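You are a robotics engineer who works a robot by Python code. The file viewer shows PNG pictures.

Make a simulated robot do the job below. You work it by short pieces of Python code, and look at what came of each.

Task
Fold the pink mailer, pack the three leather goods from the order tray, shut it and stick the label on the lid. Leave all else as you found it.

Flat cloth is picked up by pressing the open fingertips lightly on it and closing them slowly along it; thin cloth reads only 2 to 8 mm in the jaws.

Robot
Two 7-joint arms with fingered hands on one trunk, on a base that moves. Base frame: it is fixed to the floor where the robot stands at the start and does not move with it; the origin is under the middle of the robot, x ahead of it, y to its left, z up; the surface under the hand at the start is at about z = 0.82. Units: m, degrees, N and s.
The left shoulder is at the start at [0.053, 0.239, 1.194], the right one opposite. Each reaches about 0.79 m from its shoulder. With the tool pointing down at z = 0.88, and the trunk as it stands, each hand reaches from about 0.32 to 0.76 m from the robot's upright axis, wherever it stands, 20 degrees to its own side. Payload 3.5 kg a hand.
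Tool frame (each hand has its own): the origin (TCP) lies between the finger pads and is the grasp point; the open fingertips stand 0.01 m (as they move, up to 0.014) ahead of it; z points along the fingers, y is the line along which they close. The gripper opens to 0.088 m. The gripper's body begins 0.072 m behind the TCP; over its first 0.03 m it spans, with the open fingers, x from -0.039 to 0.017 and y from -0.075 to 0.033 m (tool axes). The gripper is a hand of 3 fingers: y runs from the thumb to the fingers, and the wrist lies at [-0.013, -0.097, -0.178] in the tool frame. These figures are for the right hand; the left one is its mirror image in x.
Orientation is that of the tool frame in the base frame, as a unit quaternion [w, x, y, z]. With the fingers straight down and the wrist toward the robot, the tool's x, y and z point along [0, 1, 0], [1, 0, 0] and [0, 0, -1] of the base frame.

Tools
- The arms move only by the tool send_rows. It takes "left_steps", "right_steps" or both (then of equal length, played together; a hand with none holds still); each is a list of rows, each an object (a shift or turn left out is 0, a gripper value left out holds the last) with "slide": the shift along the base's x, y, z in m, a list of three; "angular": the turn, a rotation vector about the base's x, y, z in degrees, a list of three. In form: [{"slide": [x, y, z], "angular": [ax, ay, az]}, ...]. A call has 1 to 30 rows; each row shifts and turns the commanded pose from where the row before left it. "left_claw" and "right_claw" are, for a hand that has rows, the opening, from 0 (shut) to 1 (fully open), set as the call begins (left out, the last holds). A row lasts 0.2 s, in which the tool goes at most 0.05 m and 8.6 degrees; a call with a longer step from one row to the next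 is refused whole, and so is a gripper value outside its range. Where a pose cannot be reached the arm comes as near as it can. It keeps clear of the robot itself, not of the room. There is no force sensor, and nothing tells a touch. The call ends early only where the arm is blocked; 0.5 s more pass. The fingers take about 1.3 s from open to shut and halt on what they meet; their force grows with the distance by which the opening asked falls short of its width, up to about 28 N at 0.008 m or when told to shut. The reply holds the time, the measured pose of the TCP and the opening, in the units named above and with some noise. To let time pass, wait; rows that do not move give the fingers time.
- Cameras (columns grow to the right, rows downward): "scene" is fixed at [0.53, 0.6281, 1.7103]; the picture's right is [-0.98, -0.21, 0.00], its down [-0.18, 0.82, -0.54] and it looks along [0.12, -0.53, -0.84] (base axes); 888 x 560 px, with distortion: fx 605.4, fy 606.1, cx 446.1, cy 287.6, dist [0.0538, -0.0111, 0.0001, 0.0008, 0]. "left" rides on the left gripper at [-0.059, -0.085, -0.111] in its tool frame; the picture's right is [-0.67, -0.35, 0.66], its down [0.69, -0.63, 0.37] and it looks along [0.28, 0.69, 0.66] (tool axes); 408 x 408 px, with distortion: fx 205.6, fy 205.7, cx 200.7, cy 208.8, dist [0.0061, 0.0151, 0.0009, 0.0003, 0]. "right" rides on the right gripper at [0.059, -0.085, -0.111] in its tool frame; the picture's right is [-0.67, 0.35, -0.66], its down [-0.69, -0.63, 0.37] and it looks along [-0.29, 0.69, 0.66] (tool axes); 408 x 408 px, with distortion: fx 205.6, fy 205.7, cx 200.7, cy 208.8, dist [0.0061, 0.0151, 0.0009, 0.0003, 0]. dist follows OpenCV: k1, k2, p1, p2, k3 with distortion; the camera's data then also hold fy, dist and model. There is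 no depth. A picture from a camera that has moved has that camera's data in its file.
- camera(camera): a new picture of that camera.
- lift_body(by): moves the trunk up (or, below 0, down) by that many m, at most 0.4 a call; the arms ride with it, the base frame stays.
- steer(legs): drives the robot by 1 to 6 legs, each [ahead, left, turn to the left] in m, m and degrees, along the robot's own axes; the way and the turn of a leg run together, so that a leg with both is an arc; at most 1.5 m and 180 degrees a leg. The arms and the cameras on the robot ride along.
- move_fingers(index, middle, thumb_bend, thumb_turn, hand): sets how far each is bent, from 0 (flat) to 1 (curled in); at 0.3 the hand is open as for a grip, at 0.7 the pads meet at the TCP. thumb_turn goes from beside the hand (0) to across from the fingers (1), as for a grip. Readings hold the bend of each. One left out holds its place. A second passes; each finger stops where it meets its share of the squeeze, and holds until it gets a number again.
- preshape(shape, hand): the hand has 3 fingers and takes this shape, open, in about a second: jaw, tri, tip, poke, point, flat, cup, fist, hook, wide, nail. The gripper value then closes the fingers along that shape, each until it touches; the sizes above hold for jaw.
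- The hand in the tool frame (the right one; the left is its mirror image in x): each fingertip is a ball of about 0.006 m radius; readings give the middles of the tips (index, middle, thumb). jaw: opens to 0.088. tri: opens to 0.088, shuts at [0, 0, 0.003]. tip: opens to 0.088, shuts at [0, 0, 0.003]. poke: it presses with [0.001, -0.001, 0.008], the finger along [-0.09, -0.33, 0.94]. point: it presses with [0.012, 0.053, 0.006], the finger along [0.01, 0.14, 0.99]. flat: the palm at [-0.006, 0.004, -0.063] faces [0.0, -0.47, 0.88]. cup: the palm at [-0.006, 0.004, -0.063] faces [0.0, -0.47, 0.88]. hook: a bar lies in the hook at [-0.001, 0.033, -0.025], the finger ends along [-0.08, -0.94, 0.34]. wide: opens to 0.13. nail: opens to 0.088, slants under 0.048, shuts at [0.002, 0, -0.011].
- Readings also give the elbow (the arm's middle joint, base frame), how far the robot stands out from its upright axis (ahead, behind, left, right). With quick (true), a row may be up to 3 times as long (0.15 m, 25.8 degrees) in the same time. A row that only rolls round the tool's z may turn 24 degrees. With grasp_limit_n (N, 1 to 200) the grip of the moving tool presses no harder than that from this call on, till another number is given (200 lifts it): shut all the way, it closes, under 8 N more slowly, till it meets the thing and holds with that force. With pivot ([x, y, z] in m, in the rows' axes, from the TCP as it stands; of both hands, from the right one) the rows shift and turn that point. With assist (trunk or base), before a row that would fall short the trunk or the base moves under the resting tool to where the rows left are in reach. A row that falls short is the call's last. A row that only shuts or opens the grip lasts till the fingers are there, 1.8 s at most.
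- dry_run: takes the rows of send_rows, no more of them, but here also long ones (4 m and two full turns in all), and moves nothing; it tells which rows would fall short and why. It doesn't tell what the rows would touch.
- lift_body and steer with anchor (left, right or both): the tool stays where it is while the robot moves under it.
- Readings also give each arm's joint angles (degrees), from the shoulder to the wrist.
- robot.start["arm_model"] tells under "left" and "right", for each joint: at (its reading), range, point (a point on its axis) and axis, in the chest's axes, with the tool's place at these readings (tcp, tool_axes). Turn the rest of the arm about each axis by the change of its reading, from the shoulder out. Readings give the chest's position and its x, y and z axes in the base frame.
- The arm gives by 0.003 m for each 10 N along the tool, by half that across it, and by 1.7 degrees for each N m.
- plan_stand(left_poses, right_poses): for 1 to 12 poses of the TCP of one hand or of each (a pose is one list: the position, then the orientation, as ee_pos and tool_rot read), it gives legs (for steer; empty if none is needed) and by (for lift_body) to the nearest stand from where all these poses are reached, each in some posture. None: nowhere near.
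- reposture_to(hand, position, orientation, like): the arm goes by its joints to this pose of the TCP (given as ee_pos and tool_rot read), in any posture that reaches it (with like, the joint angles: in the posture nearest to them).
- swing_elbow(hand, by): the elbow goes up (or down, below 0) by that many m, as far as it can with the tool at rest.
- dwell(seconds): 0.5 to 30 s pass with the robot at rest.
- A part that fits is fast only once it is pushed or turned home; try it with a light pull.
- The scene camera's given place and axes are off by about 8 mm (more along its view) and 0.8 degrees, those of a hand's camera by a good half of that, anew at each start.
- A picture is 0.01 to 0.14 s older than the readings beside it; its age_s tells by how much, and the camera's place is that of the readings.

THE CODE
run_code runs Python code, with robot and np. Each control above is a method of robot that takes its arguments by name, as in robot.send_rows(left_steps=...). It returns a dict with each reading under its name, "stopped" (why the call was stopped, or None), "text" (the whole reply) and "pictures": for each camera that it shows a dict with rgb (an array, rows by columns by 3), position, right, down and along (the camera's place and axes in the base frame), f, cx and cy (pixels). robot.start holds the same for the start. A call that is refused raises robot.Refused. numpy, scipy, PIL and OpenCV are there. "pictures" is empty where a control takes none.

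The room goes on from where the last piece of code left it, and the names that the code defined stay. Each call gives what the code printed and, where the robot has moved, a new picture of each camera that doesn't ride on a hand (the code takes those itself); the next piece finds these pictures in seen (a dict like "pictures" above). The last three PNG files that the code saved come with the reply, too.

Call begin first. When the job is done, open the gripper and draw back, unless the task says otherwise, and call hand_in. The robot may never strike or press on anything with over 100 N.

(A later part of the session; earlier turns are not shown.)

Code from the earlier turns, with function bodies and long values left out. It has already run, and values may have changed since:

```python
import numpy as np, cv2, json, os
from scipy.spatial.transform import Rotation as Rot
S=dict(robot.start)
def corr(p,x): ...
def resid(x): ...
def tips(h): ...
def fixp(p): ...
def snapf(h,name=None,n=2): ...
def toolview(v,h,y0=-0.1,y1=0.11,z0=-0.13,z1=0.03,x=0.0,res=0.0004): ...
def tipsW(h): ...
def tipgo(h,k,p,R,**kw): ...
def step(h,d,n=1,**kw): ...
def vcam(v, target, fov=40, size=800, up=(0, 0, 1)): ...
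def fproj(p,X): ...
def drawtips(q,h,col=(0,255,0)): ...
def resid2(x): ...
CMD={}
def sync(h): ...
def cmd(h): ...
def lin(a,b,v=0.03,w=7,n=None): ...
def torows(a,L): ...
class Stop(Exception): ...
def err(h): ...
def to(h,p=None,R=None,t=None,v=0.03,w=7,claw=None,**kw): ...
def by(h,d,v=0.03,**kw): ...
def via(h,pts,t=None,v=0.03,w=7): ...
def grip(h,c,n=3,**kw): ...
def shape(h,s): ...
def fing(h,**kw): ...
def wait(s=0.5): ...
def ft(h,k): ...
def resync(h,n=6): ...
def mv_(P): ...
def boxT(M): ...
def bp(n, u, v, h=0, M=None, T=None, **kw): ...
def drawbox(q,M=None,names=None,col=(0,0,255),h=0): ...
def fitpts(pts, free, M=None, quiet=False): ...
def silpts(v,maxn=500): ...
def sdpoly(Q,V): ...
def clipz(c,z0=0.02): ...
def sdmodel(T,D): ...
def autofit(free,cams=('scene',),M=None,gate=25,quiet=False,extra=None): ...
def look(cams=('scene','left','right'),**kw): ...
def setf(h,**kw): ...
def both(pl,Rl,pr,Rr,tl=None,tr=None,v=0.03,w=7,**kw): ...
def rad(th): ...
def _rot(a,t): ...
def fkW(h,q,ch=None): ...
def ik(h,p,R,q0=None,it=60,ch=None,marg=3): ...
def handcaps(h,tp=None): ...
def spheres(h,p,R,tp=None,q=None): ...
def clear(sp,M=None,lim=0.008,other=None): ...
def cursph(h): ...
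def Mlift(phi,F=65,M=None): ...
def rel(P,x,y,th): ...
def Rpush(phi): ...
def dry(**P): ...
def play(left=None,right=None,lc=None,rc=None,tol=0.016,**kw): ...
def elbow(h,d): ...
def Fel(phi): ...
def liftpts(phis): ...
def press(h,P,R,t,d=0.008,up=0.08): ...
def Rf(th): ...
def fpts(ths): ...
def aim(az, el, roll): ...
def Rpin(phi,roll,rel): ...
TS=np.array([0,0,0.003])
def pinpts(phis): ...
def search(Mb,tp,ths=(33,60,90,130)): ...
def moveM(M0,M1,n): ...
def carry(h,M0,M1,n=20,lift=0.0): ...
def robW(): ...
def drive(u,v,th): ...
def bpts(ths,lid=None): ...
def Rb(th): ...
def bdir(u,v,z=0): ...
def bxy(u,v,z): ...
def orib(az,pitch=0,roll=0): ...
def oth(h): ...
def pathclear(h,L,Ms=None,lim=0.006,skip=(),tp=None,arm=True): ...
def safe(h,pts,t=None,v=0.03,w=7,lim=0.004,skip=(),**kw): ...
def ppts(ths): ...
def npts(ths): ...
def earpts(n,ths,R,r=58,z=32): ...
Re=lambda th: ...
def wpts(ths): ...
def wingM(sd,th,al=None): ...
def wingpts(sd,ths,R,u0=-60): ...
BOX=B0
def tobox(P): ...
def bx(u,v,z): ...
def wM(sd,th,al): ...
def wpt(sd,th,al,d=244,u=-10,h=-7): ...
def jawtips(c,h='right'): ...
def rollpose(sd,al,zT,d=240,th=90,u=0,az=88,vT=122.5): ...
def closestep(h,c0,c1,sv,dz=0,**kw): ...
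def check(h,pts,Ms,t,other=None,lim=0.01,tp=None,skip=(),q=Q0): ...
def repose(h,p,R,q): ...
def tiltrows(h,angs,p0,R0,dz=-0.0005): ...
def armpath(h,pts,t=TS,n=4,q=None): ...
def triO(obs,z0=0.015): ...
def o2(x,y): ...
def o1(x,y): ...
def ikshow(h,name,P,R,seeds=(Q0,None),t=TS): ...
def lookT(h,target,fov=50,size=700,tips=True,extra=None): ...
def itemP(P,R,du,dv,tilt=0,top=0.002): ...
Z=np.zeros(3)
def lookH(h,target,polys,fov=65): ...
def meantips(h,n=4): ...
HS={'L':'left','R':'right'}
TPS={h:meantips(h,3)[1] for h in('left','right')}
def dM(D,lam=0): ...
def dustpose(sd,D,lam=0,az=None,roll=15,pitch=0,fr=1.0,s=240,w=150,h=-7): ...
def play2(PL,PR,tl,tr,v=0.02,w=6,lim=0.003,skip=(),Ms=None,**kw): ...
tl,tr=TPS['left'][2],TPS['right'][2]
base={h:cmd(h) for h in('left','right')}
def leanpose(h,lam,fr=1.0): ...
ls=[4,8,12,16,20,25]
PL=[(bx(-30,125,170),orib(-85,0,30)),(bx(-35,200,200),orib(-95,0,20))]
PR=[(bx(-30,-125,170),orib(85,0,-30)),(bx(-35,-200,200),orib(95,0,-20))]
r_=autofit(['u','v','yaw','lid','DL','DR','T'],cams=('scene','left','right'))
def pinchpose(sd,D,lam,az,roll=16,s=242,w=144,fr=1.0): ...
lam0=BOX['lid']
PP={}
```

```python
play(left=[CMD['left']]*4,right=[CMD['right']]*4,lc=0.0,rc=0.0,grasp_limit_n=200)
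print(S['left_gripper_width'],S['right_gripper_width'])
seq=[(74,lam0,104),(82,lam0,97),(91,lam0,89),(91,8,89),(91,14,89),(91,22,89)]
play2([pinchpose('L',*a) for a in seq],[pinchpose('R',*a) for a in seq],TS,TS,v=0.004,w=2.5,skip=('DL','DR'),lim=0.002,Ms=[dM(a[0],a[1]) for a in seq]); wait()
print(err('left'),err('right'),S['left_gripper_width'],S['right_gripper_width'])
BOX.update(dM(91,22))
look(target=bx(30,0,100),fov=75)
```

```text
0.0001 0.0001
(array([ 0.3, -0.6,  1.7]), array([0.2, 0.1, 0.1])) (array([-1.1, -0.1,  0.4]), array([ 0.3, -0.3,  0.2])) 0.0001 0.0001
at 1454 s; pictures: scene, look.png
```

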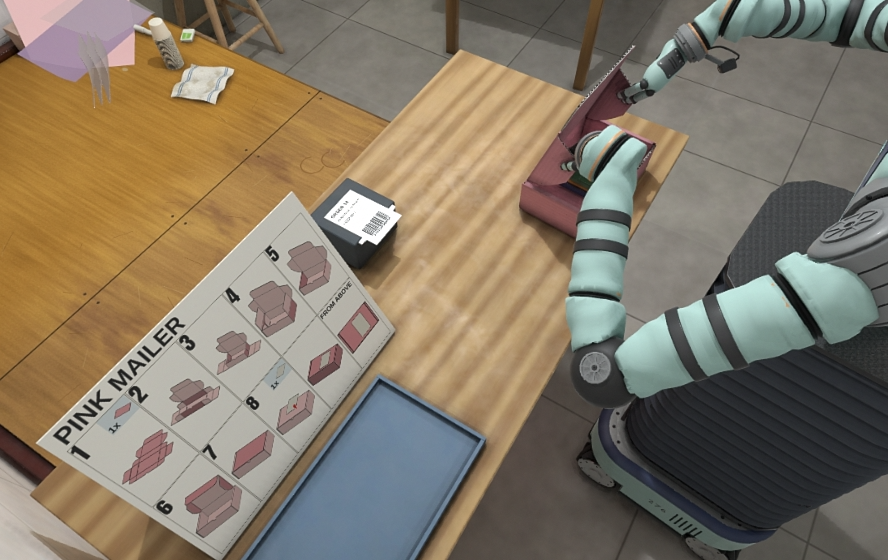

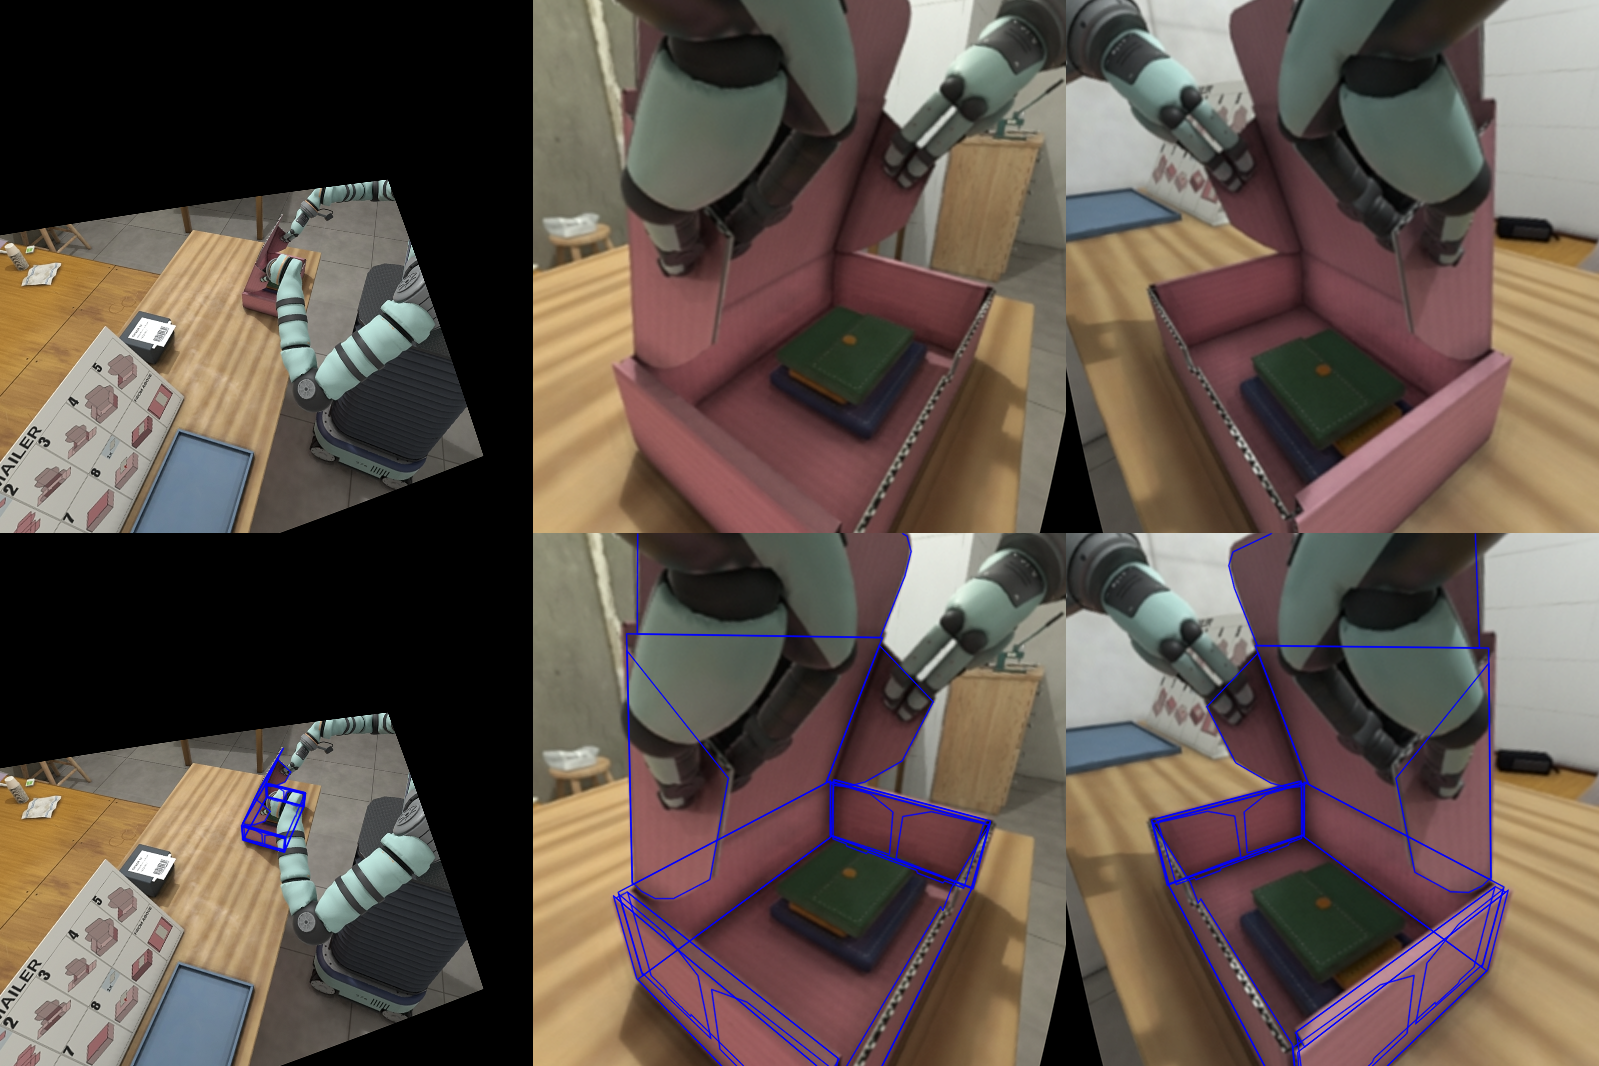

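```python
seq=[(91,30,89,16),(91,38,89,15),(91,46,89,13),(91,54,89,11),(90.5,62,89,9)]
for sd in 'LR':
    P,R=pinchpose(sd,*seq[-1]); p=P-R.apply(TS); q,e=ik(HS[sd],p,R,None)
    print(sd,tobox(P).round(),q.round(),round(e,3),{k:v for k,v in clear(spheres(HS[sd],p,R,None,q),dM(91,62),0.02).items() if k[1]!='D'+sd})
play2([pinchpose('L',*a) for a in seq],[pinchpose('R',*a) for a in seq],TS,TS,v=0.004,w=2.5,skip=('DL','DR'),lim=0.002,Ms=[dM(a[0],a[1]) for a in seq]); wait()
print(err('left'),err('right'),S['left_gripper_width'],S['right_gripper_width'],S['left_joint angles'],S['right_joint angles'])
BOX.update(dM(90.5,62))
look(target=bx(0,0,90),fov=80)
```

```text
L [-30. 103.  84.] [  6.  36. -36. 126.  12. -35. -42.] 0.0 {('index2', 'F'): 17.8, ('index1', 'F'): 14.6, ('thumb0', 'F'): 18.2, ('thumb1', 'FL'): 13.6, ('thumb2', 'FL'): 11.4, ('index2', 'FL'): 12.6, ('thumb0', 'FL'): 19.9, ('thumb1', 'SL'): 9.4, ('thumb2', 'SL'): 8.6, ('index2', 'SL'): 12.6, ('thumb0', 'SL'): 16.5, ('middle2', 'sL'): 19.1, ('thumb1', 'sL'): 9.4, ('thumb0', 'sL'): 16.5, ('thumb2', 'sL'): 6.9, ('index2', 'sL'): 7.6, ('middle2', 'IL'): 19.1, ('thumb1', 'IL'): 11.3, ('thumb0', 'IL'): 19.6, ('thumb2', 'IL'): 6.9, ('index2', 'IL'): 7.6}
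R [ -30. -103.   84.] [  8.  39. -35. 125.  19. -30. -47.] 0.0 {('index2', 'F'): 17.9, ('index1', 'F'): 14.7, ('thumb0', 'F'): 19.8, ('thumb2', 'FR'): 13.0, ('index2', 'FR'): 12.3, ('thumb1', 'FR'): 15.6, ('thumb1', 'SR'): 11.3, ('thumb2', 'SR'): 10.0, ('index2', 'SR'): 12.1, ('thumb0', 'SR'): 17.9, ('middle2', 'sR'): 17.7, ('thumb1', 'sR'): 11.3, ('thumb0', 'sR'): 17.9, ('thumb2', 'sR'): 8.7, ('index2', 'sR'): 7.3, ('middle2', 'IR'): 17.7, ('thumb2', 'IR'): 8.7, ('index2', 'IR'): 7.3, ('thumb1', 'IR'): 13.7}
(array([ 0.2, -1.3,  0.6]), array([ 0.2, -0.1, -0.2])) (array([-1.1,  0.7,  0.4]), array([-0.1, -0.1,  0.4])) 0.0001 0.0001 [6.6, 35.9, -35.8, 126.3, 12.4, -34.7, -42.4] [7.9, 39.1, -35.2, 125.2, 18.4, -30.7, -47.1]
at 1459 s; pictures: scene, look.png
```

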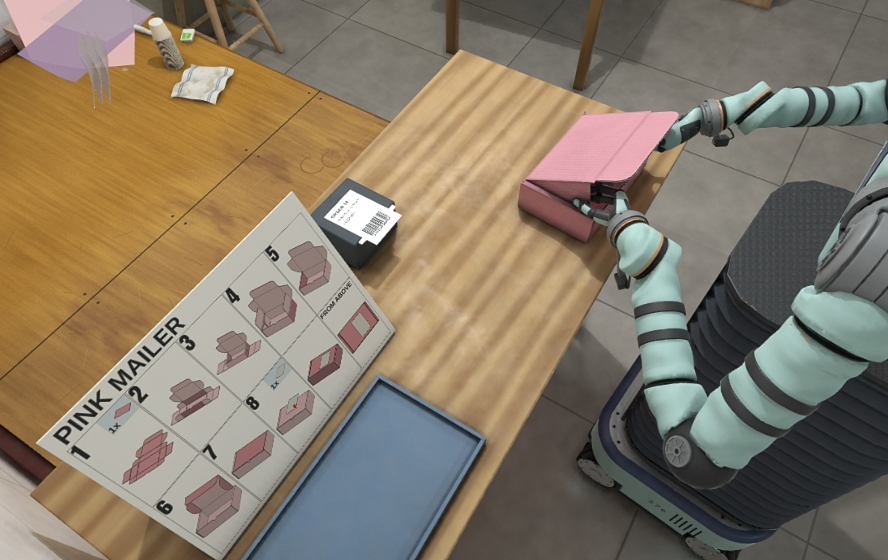

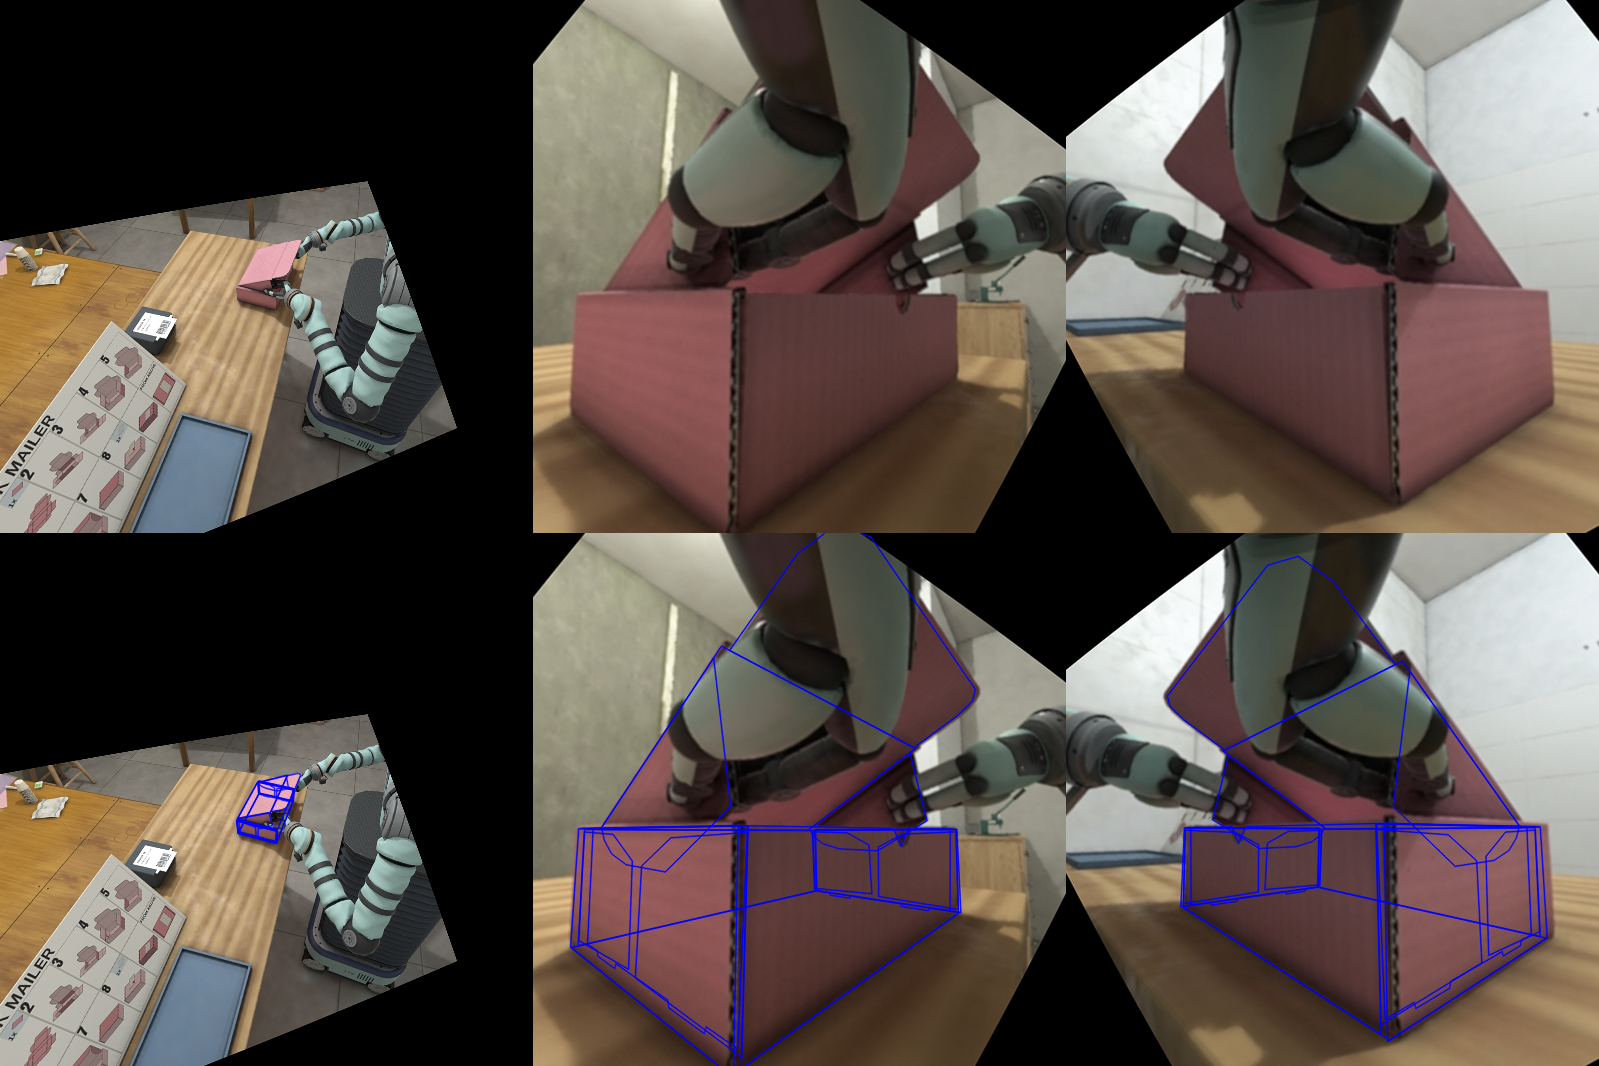

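```python
grip('left',0.25,n=3)
p,R=cmd('left')
P1=p+R.apply([0,0,-0.045])+[0,0,0.006]
safe('left',[(P1,R)],t=Z,v=0.012,skip=('DL',),lim=0.001)
safe('left',[(P1+bdir(-0.005,0.07,0.015),R),(bx(-50,215,170),orib(-80,5,25)),(bx(-35,190,190),orib(-70,5,0))],t=Z,v=0.025)
print(setf('left',index=0.22,middle=0.18,thumb_bend=1.0,thumb_turn=0.3))
TPl=np.array(S['left_fingertips'])[:2].mean(0)
def lidpt(lam,s=250,v=20,h=-7): return bp('lid',s,v,h,M={**BOX,'lid':lam})
Rp=orib(-60,-5,0)
check('left',[(lidpt(l),Rp) for l in (62,75,85)],[dM(88,l) for l in (62,75,85)],TPl,other=cursph('right'),lim=0.015,q=None)
look(target=bx(0,0,90),fov=70)
```

```text
([0.22, 0.18, 1.0, 0.27], [[-0.0061, 0.0587, -0.0021], [0.0099, 0.0673, -0.0006], [-0.0292, 0.032, -0.0368]])
[-0.068 -0.041  0.133] [ 62.  51. -57. 118.  88. -77.  39.] 0.0 {('middle2', 'lid'): 3.6, ('index2', 'lid'): -3.6, ('thumb2', 'T'): 9.7, ('thumb1', 'T'): 8.7}
[-0.079 -0.041  0.112] [ 58.  51. -58. 119.  83. -76.  40.] 0.0 {('middle2', 'lid'): 1.6, ('index2', 'lid'): -1.6}
[-0.084 -0.042  0.093] [ 56.  50. -59. 119.  80. -75.  40.] 0.0 {('middle2', 'lid'): 0.0, ('index2', 'lid'): -0.0}
at 1469 s; pictures: scene, look.png
```

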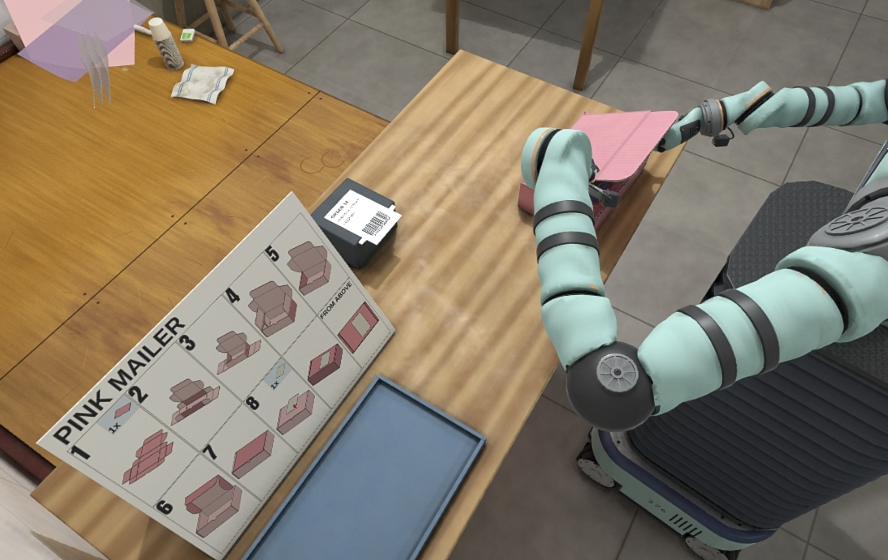

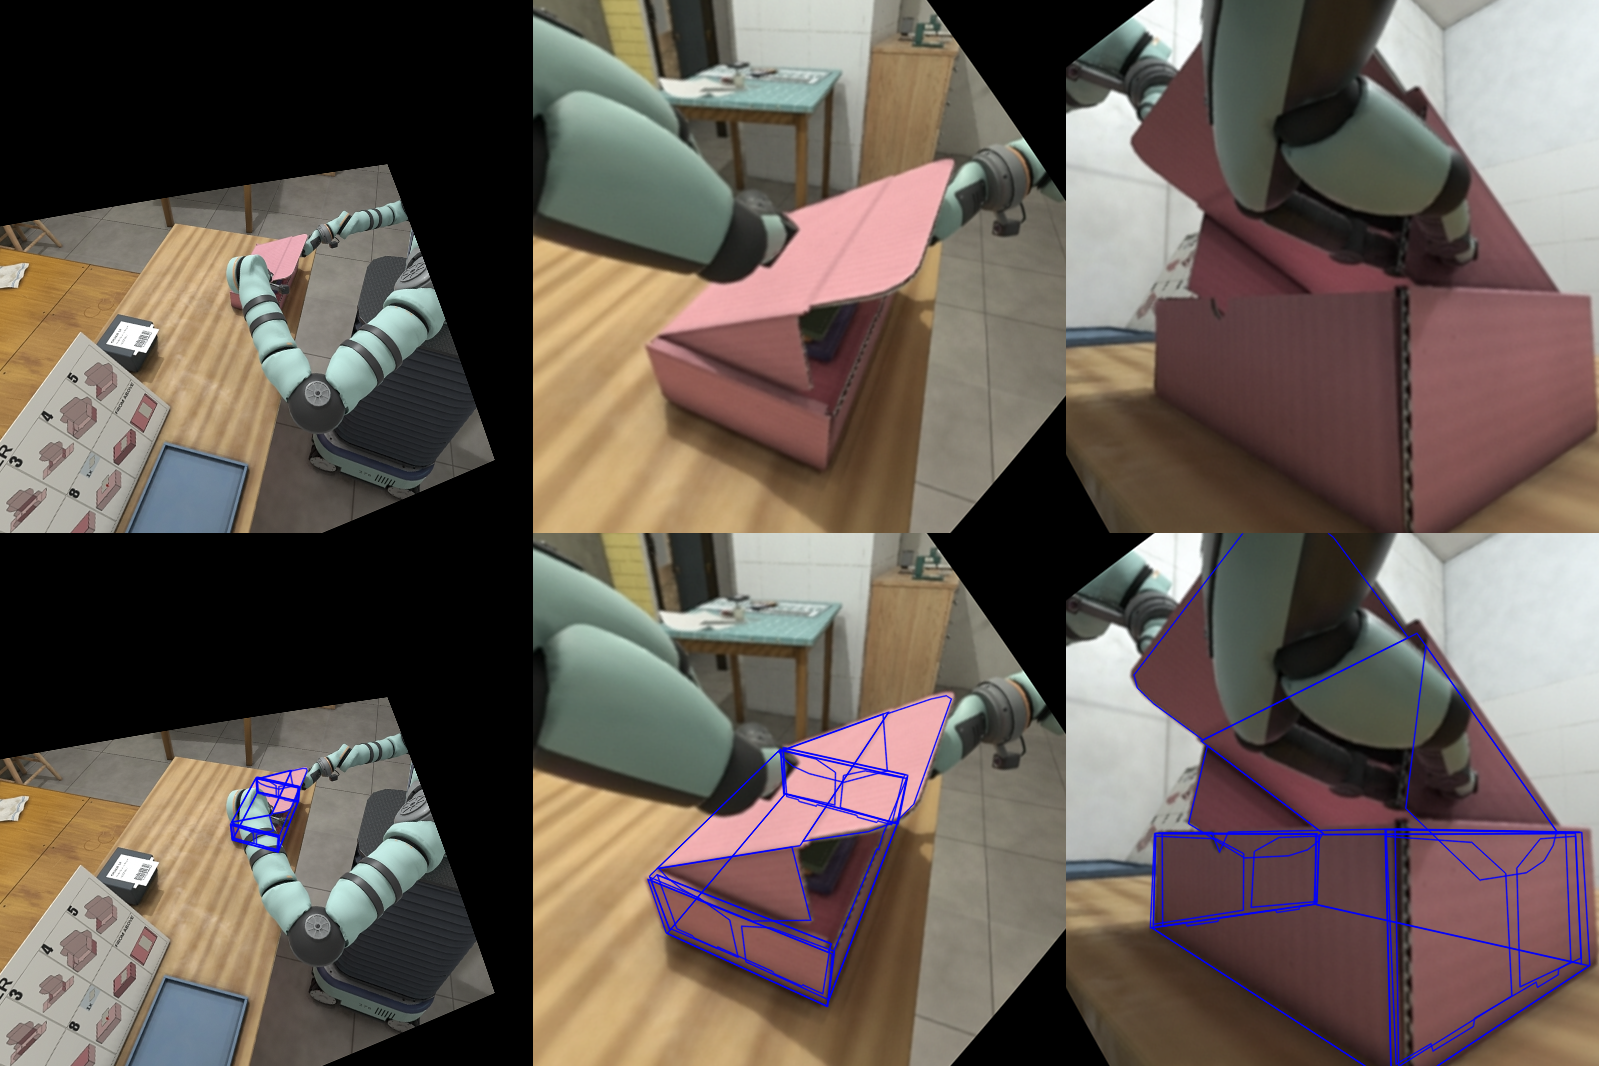

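```python
BOX.update(dM(87,62))
Rp=orib(-65,-5,0)
safe('left',[(lidpt(62,h=-50),Rp),(lidpt(62,h=-22),Rp)],t=TPl,v=0.015)
grip('right',0.25,n=3); wait(1)
p,R=cmd('right')
P1=p+R.apply([0,0,-0.045])+[0,0,0.006]
safe('right',[(P1,R)],t=Z,v=0.012,skip=('DR',),lim=0.001)
safe('right',[(P1+bdir(-0.005,-0.07,0.015),R),(bx(-50,-235,150),orib(80,5,-25))],t=Z,v=0.025)
wait(1)
look(target=bx(0,0,90),fov=70)
r_=autofit(['u','v','yaw','lid','T'],cams=('scene','left','right')); BOX.update(r_)
```

```text
{'u': -0.016, 'v': -0.1103, 'yaw': 3.8, 'lid': 54.5, 'T': 5.4} sig [0.2 0.2 0.2 0.2 0.7] n 484 med 0.38 in2mm 0.9
at 1479 s; pictures: scene, look.png
```

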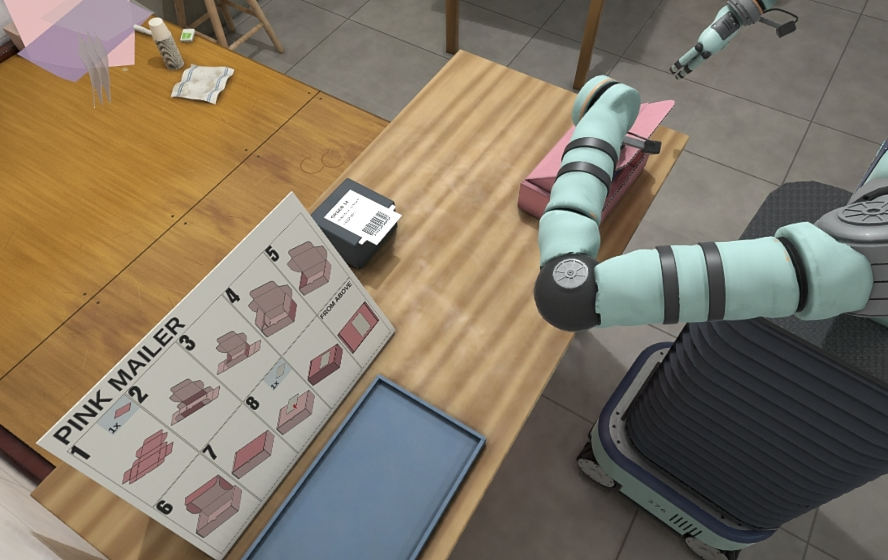

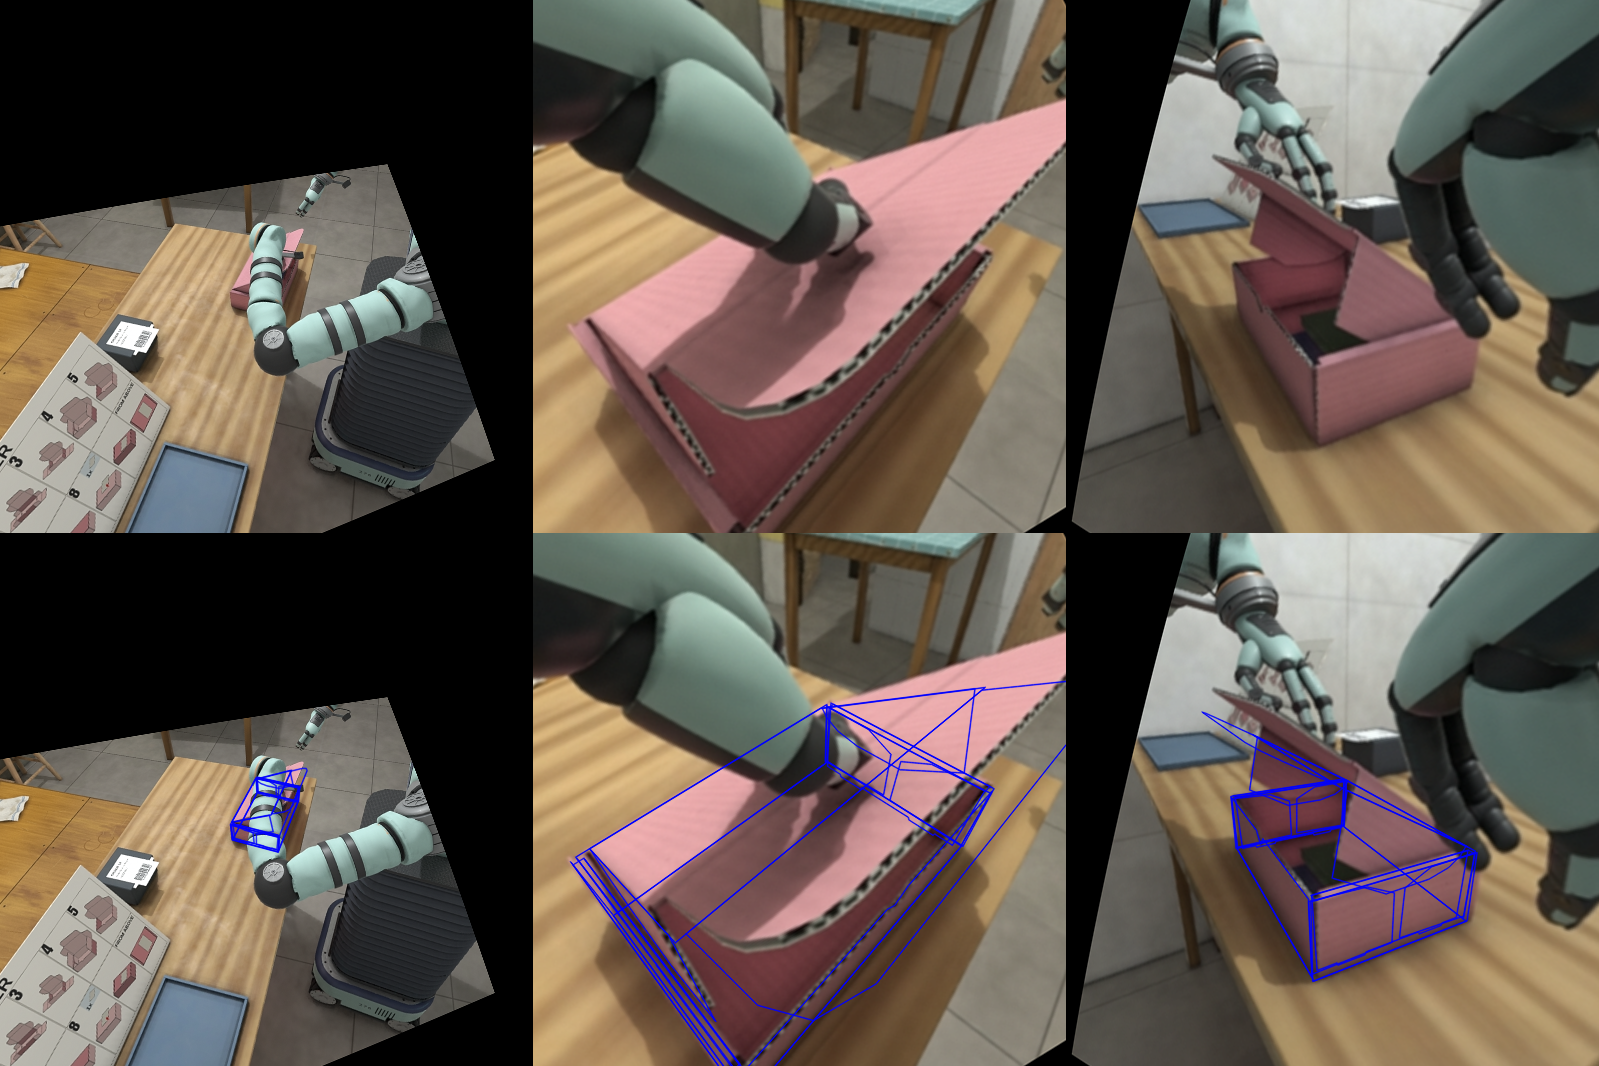

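```python
safe('left',[(lidpt(l,h=-8),Rp) for l in (56,62,70,78,85,90)],t=TPl,v=0.006,skip=('lid','T'))
wait(4); print(err('left'),tobox(tipsW('left')).round())
BOX.update(dM(87,90)); BOX['T']=2
look(target=bx(0,0,70),fov=55,name='look0.png',cams=('scene','right'),size=600)
safe('left',[(lidpt(l,h=-8),Rp) for l in (85,78,70,62,54)],t=TPl,v=0.004,skip=('lid','T'))
wait(2)
BOX.update(dM(87,66))
look(target=bx(0,0,90),fov=70)
```

```text
(array([ 1.1, -1.3,  2.1]), array([ 0. , -0.7, -0.1])) [[-36.  14.  87.]
 [-20.  27.  80.]
 [-71.  29. 121.]]
at 1493 s; pictures: scene, look0.png, look.png
```

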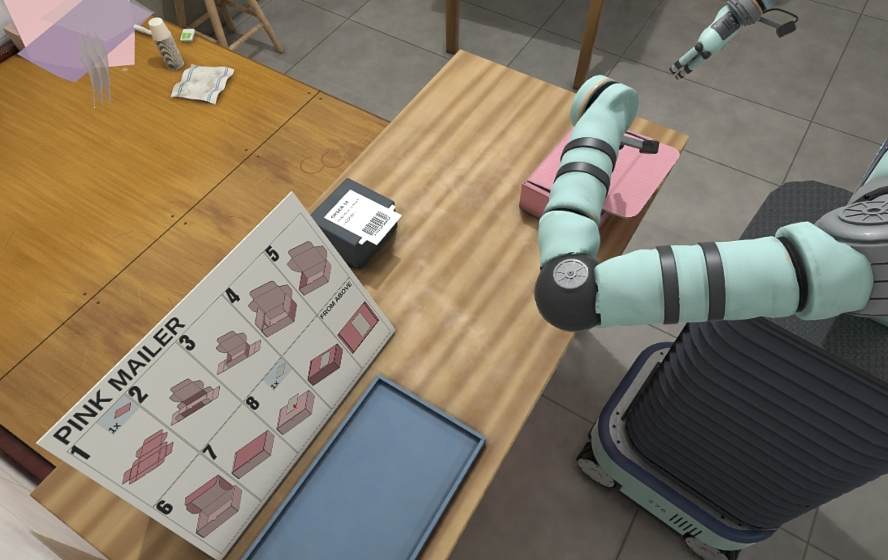

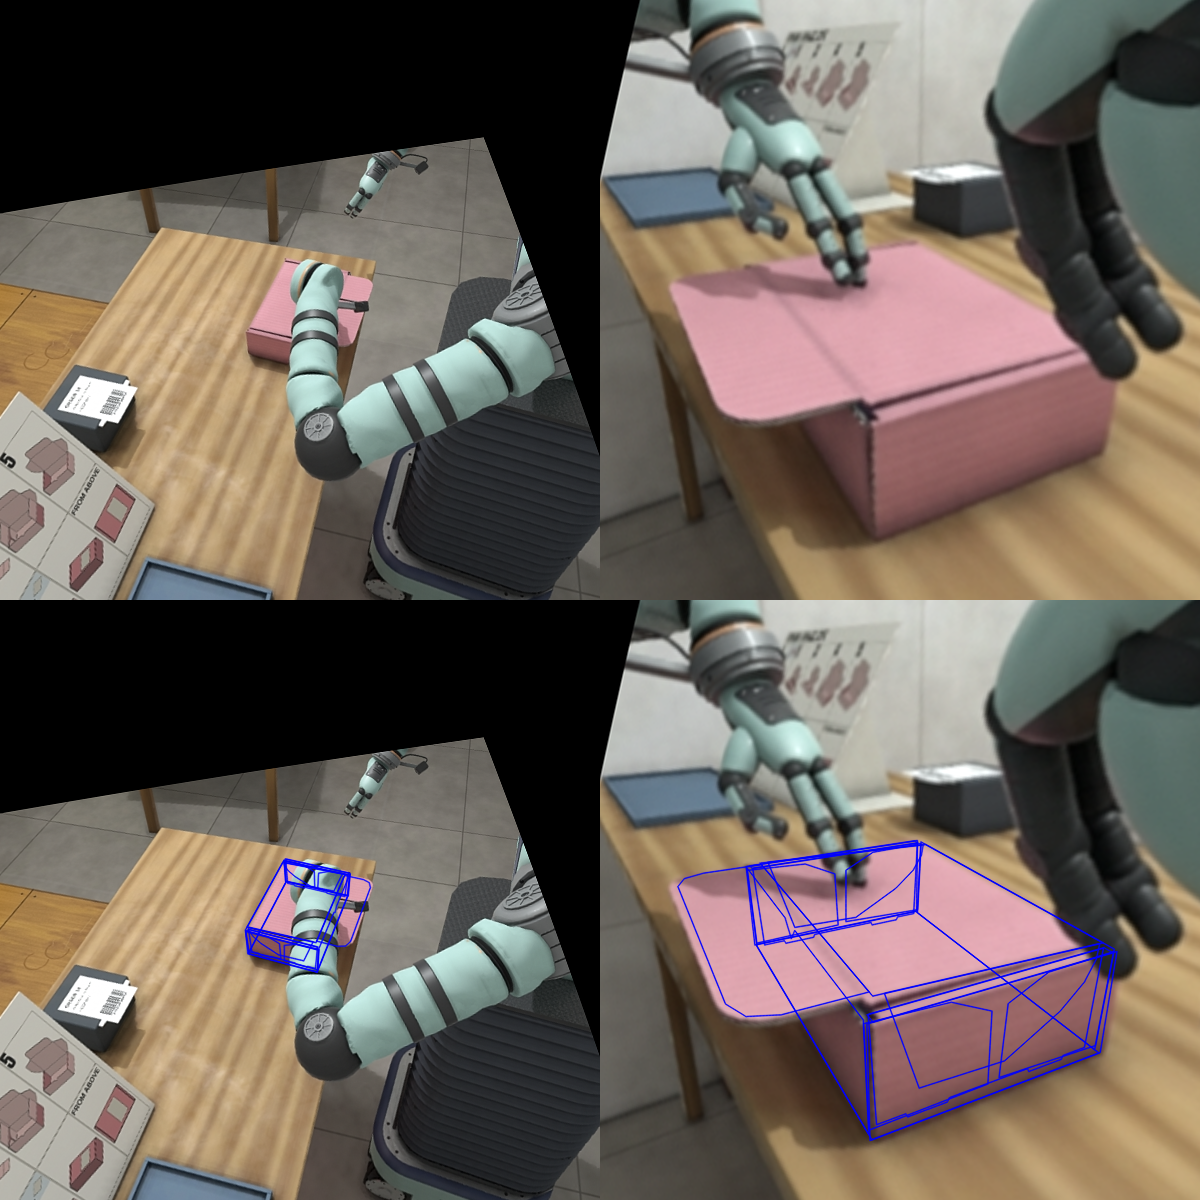

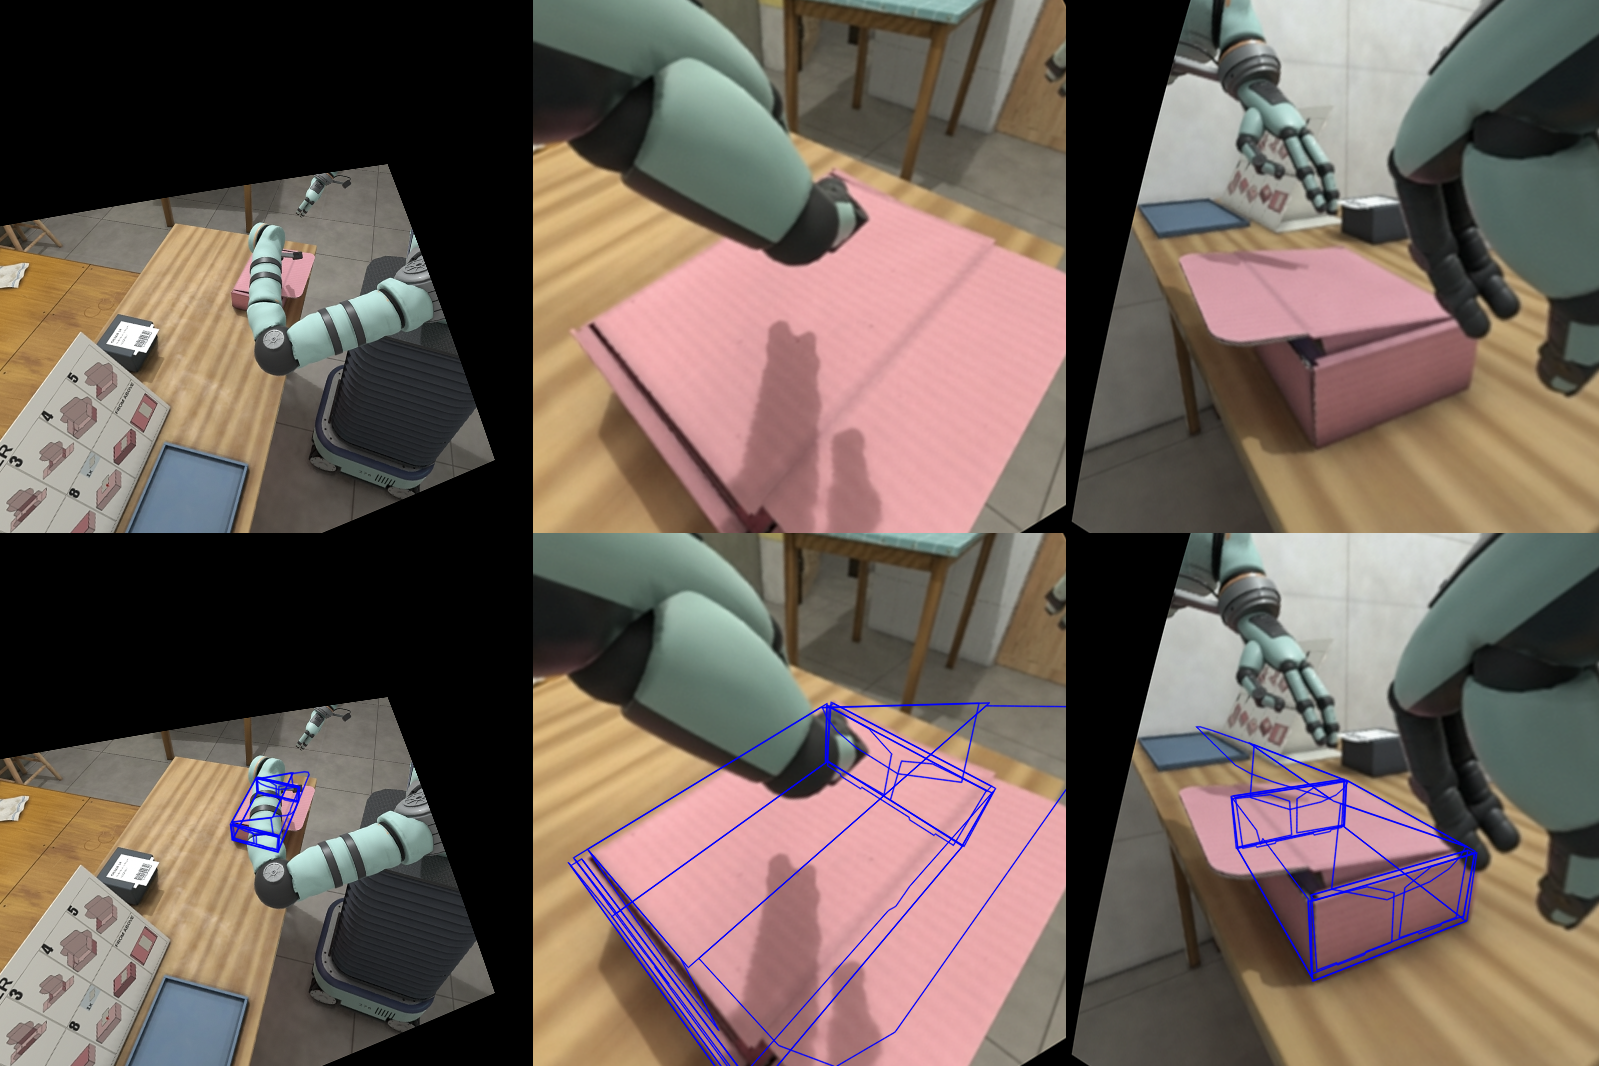

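```python
BOX.update(dM(87,84)); BOX['T']=4
r_=autofit(['u','v','yaw','lid','T'],cams=('scene','left','right')); BOX.update(r_)
print(setf('right',index=0.22,middle=0.18,thumb_bend=1.0,thumb_turn=0.3))
tpr=meantips('right',3)[1]; TPr=tpr[:2].mean(0)
def tM(phi,T): return {**BOX,'lid':180-BOX['B']-phi,'T':T}
def tuckpose(phi,T,w=47,v=0,h=-7,lag=0,az=85,pitch=3):
    M=tM(phi,T); P=bp('T',285+w,v,h,M=M)
    return P,Rot.from_rotvec(bdir(0,-1,0)*np.radians(T-phi-lag))*orib(az,pitch,0)
Wt=np.array([-76.0,69.0])
def wallT(phi):
    C=tobox(bp('lid',285,0,0,M=tM(phi,0))); return phi+np.degrees(np.arctan2(C[2]-1-Wt[1],C[0]-Wt[0]))
print([(p,round(wallT(p))) for p in (0.5,1,2,3,5,7,10,15,20)])
path=[(7,4),(2,6),(1.5,15),(2.5,30),(4,45),(6,58),(9,70),(15,80),(22,90),(28,100),(24,100),(20,99)]
q=None
for a in path:
    P,R=tuckpose(*a,lag=0.12*a[1]); p=P-R.apply(TPr); q,e=ik('right',p,R,q)
    print(a,tobox(P).round(),'tip',tobox(bp('T',347,0,0,M=tM(*a))).round()[[0,2]],q.round(),round(e,3),clear(spheres('right',p,R,tpr,q),tM(*a),0.008))
```

```text
{'u': -0.0221, 'v': -0.1121, 'yaw': 4.5, 'lid': 84.6, 'T': 0.9} sig [0.1 0.2 0.1 0.2 0.8] n 860 med 0.9 in2mm 0.78
([0.22, 0.18, 1.0, 0.27], [[0.0065, 0.059, -0.0013], [-0.0092, 0.067, -0.0018], [0.0295, 0.0327, -0.037]])
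[(0.5, -1), (1, 7), (2, 22), (3, 35), (5, 53), (7, 64), (10, 74), (15, 83), (20, 89)]
(7, 4) [-112.   -0.   95.] tip [-128.   89.] [ 51.  55. -58. 122.  99. -64.  -1.] 0.0 {('middle2', 'T'): 0.4, ('index2', 'T'): -0.4}
(2, 6) [-114.   -0.   77.] tip [-129.   69.] [ 46.  55. -58. 125.  87. -61.  -1.] 0.0 {('middle2', 'T'): 0.4, ('index2', 'T'): -0.4}
(1.5, 15) [-114.   -0.   68.] tip [-127.   58.] [ 41.  55. -57. 128.  73. -59.  -1.] 0.0 {('middle2', 'T'): 0.2, ('index2', 'T'): -0.2}
(2.5, 30) [-112.   -0.   59.] tip [-122.   46.] [ 33.  53. -56. 132.  54. -56.  -2.] 0.0 {('middle2', 'T'): -0.1, ('index2', 'T'): 0.1}
(4, 45) [-107.   -0.   53.] tip [-113.   38.] [ 26.  51. -55. 132.  37. -52.  -6.] 0.0 {('middle2', 'T'): -0.3, ('index2', 'T'): 0.3}
(6, 58) [-100.   -0.   51.] tip [-104.   35.] [ 20.  49. -54. 132.  23. -46. -10.] 0.0 {('middle2', 'T'): -0.5, ('index2', 'T'): 0.5}
(9, 70) [-94.  -0.  53.] tip [-95.  37.] [ 16.  47. -53. 130.  12. -41. -13.] 0.0 {('middle2', 'F'): 7.3, ('middle2', 'T'): -0.7, ('index2', 'T'): 0.7}
(15, 80) [-88.  -0.  66.] tip [-88.  49.] [ 16.  47. -52. 131.  11. -41. -14.] 0.0 {('middle2', 'F'): 4.5, ('middle2', 'T'): -0.9, ('index2', 'T'): 0.9}
(22, 90) [-80.  -0.  81.] tip [-80.  65.] [ 17.  47. -51. 132.  11. -42. -14.] 0.0 {('index2', 'F'): 5.5, ('middle2', 'T'): -1.1, ('index2', 'T'): 1.1}
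(28, 100) [-71.  -0.  93.] tip [-69.  77.] [ 18.  47. -50. 132.  10. -41. -14.] 0.0 {('middle2', 'T'): -1.2, ('index2', 'T'): 1.2}
(24, 100) [-73.  -0.  83.] tip [-69.  67.] [ 14.  45. -49. 130.   2. -35. -17.] 0.0 {('index2', 'F'): 2.3, ('middle2', 'T'): -1.2, ('index2', 'T'): 1.2}
(20, 99) [-74.  -0.  73.] tip [-70.  57.] [ 10.  43. -49. 127.  -5. -30. -18.] 0.0 {('middle2', 'F'): 6.8, ('index2', 'F'): -4.5, ('middle2', 'T'): -1.2, ('index2', 'T'): 1.2}
at 1497 s; pictures: scene
```

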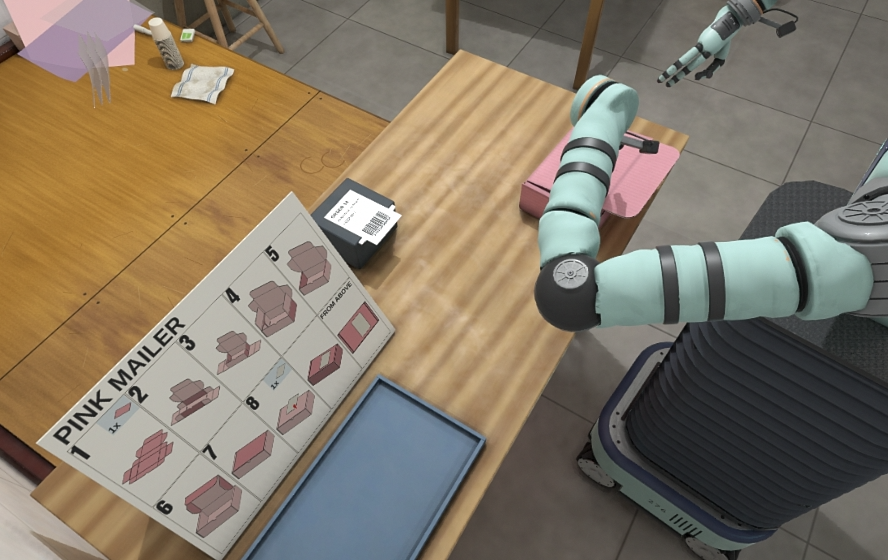

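```python
print(setf('left',index=0.06,middle=0.18))
tpl=meantips('left',2)[1]; TMl=tpl[1]
Ra=orib(-82,0,0)
safe('left',[(bx(55,30,125),Ra)],t=TMl)
P,R=tuckpose(7,2,w=41,h=-40)
safe('right',[(P+bdir(0,-0.05,0.01),R)],t=TPr)
look(target=bx(0,0,70),fov=70)
for i in range(2):
    r_=autofit(['u','v','yaw','B','lid','T'],cams=('scene','left','right')); BOX.update(r_)
look(target=bx(0,0,70),fov=70,new=False)
print(tobox(bp('lid',141.5,0)),tobox(bp('lid',285,0)))
```

```text
([0.06, 0.18, 1.0, 0.26], [[-0.0086, 0.0737, -0.0135], [0.0087, 0.0668, -0.0002], [-0.0303, 0.0333, -0.037]])
{'u': -0.0129, 'v': -0.1117, 'yaw': 4.4, 'B': 95.6, 'lid': 76.4, 'T': 1.3} sig [0.8 0.3 0.2 0.7 0.8 0.7] n 798 med 0.77 in2mm 0.71
{'u': -0.0129, 'v': -0.1117, 'yaw': 4.4, 'B': 95.6, 'lid': 76.4, 'T': 1.4} sig [0.8 0.3 0.2 0.7 0.8 0.7] n 798 med 0.78 in2mm 0.71
[67.4132  0.     68.1778] [-74.6903   0.      88.1492]
at 1502 s; pictures: scene, look.png
```

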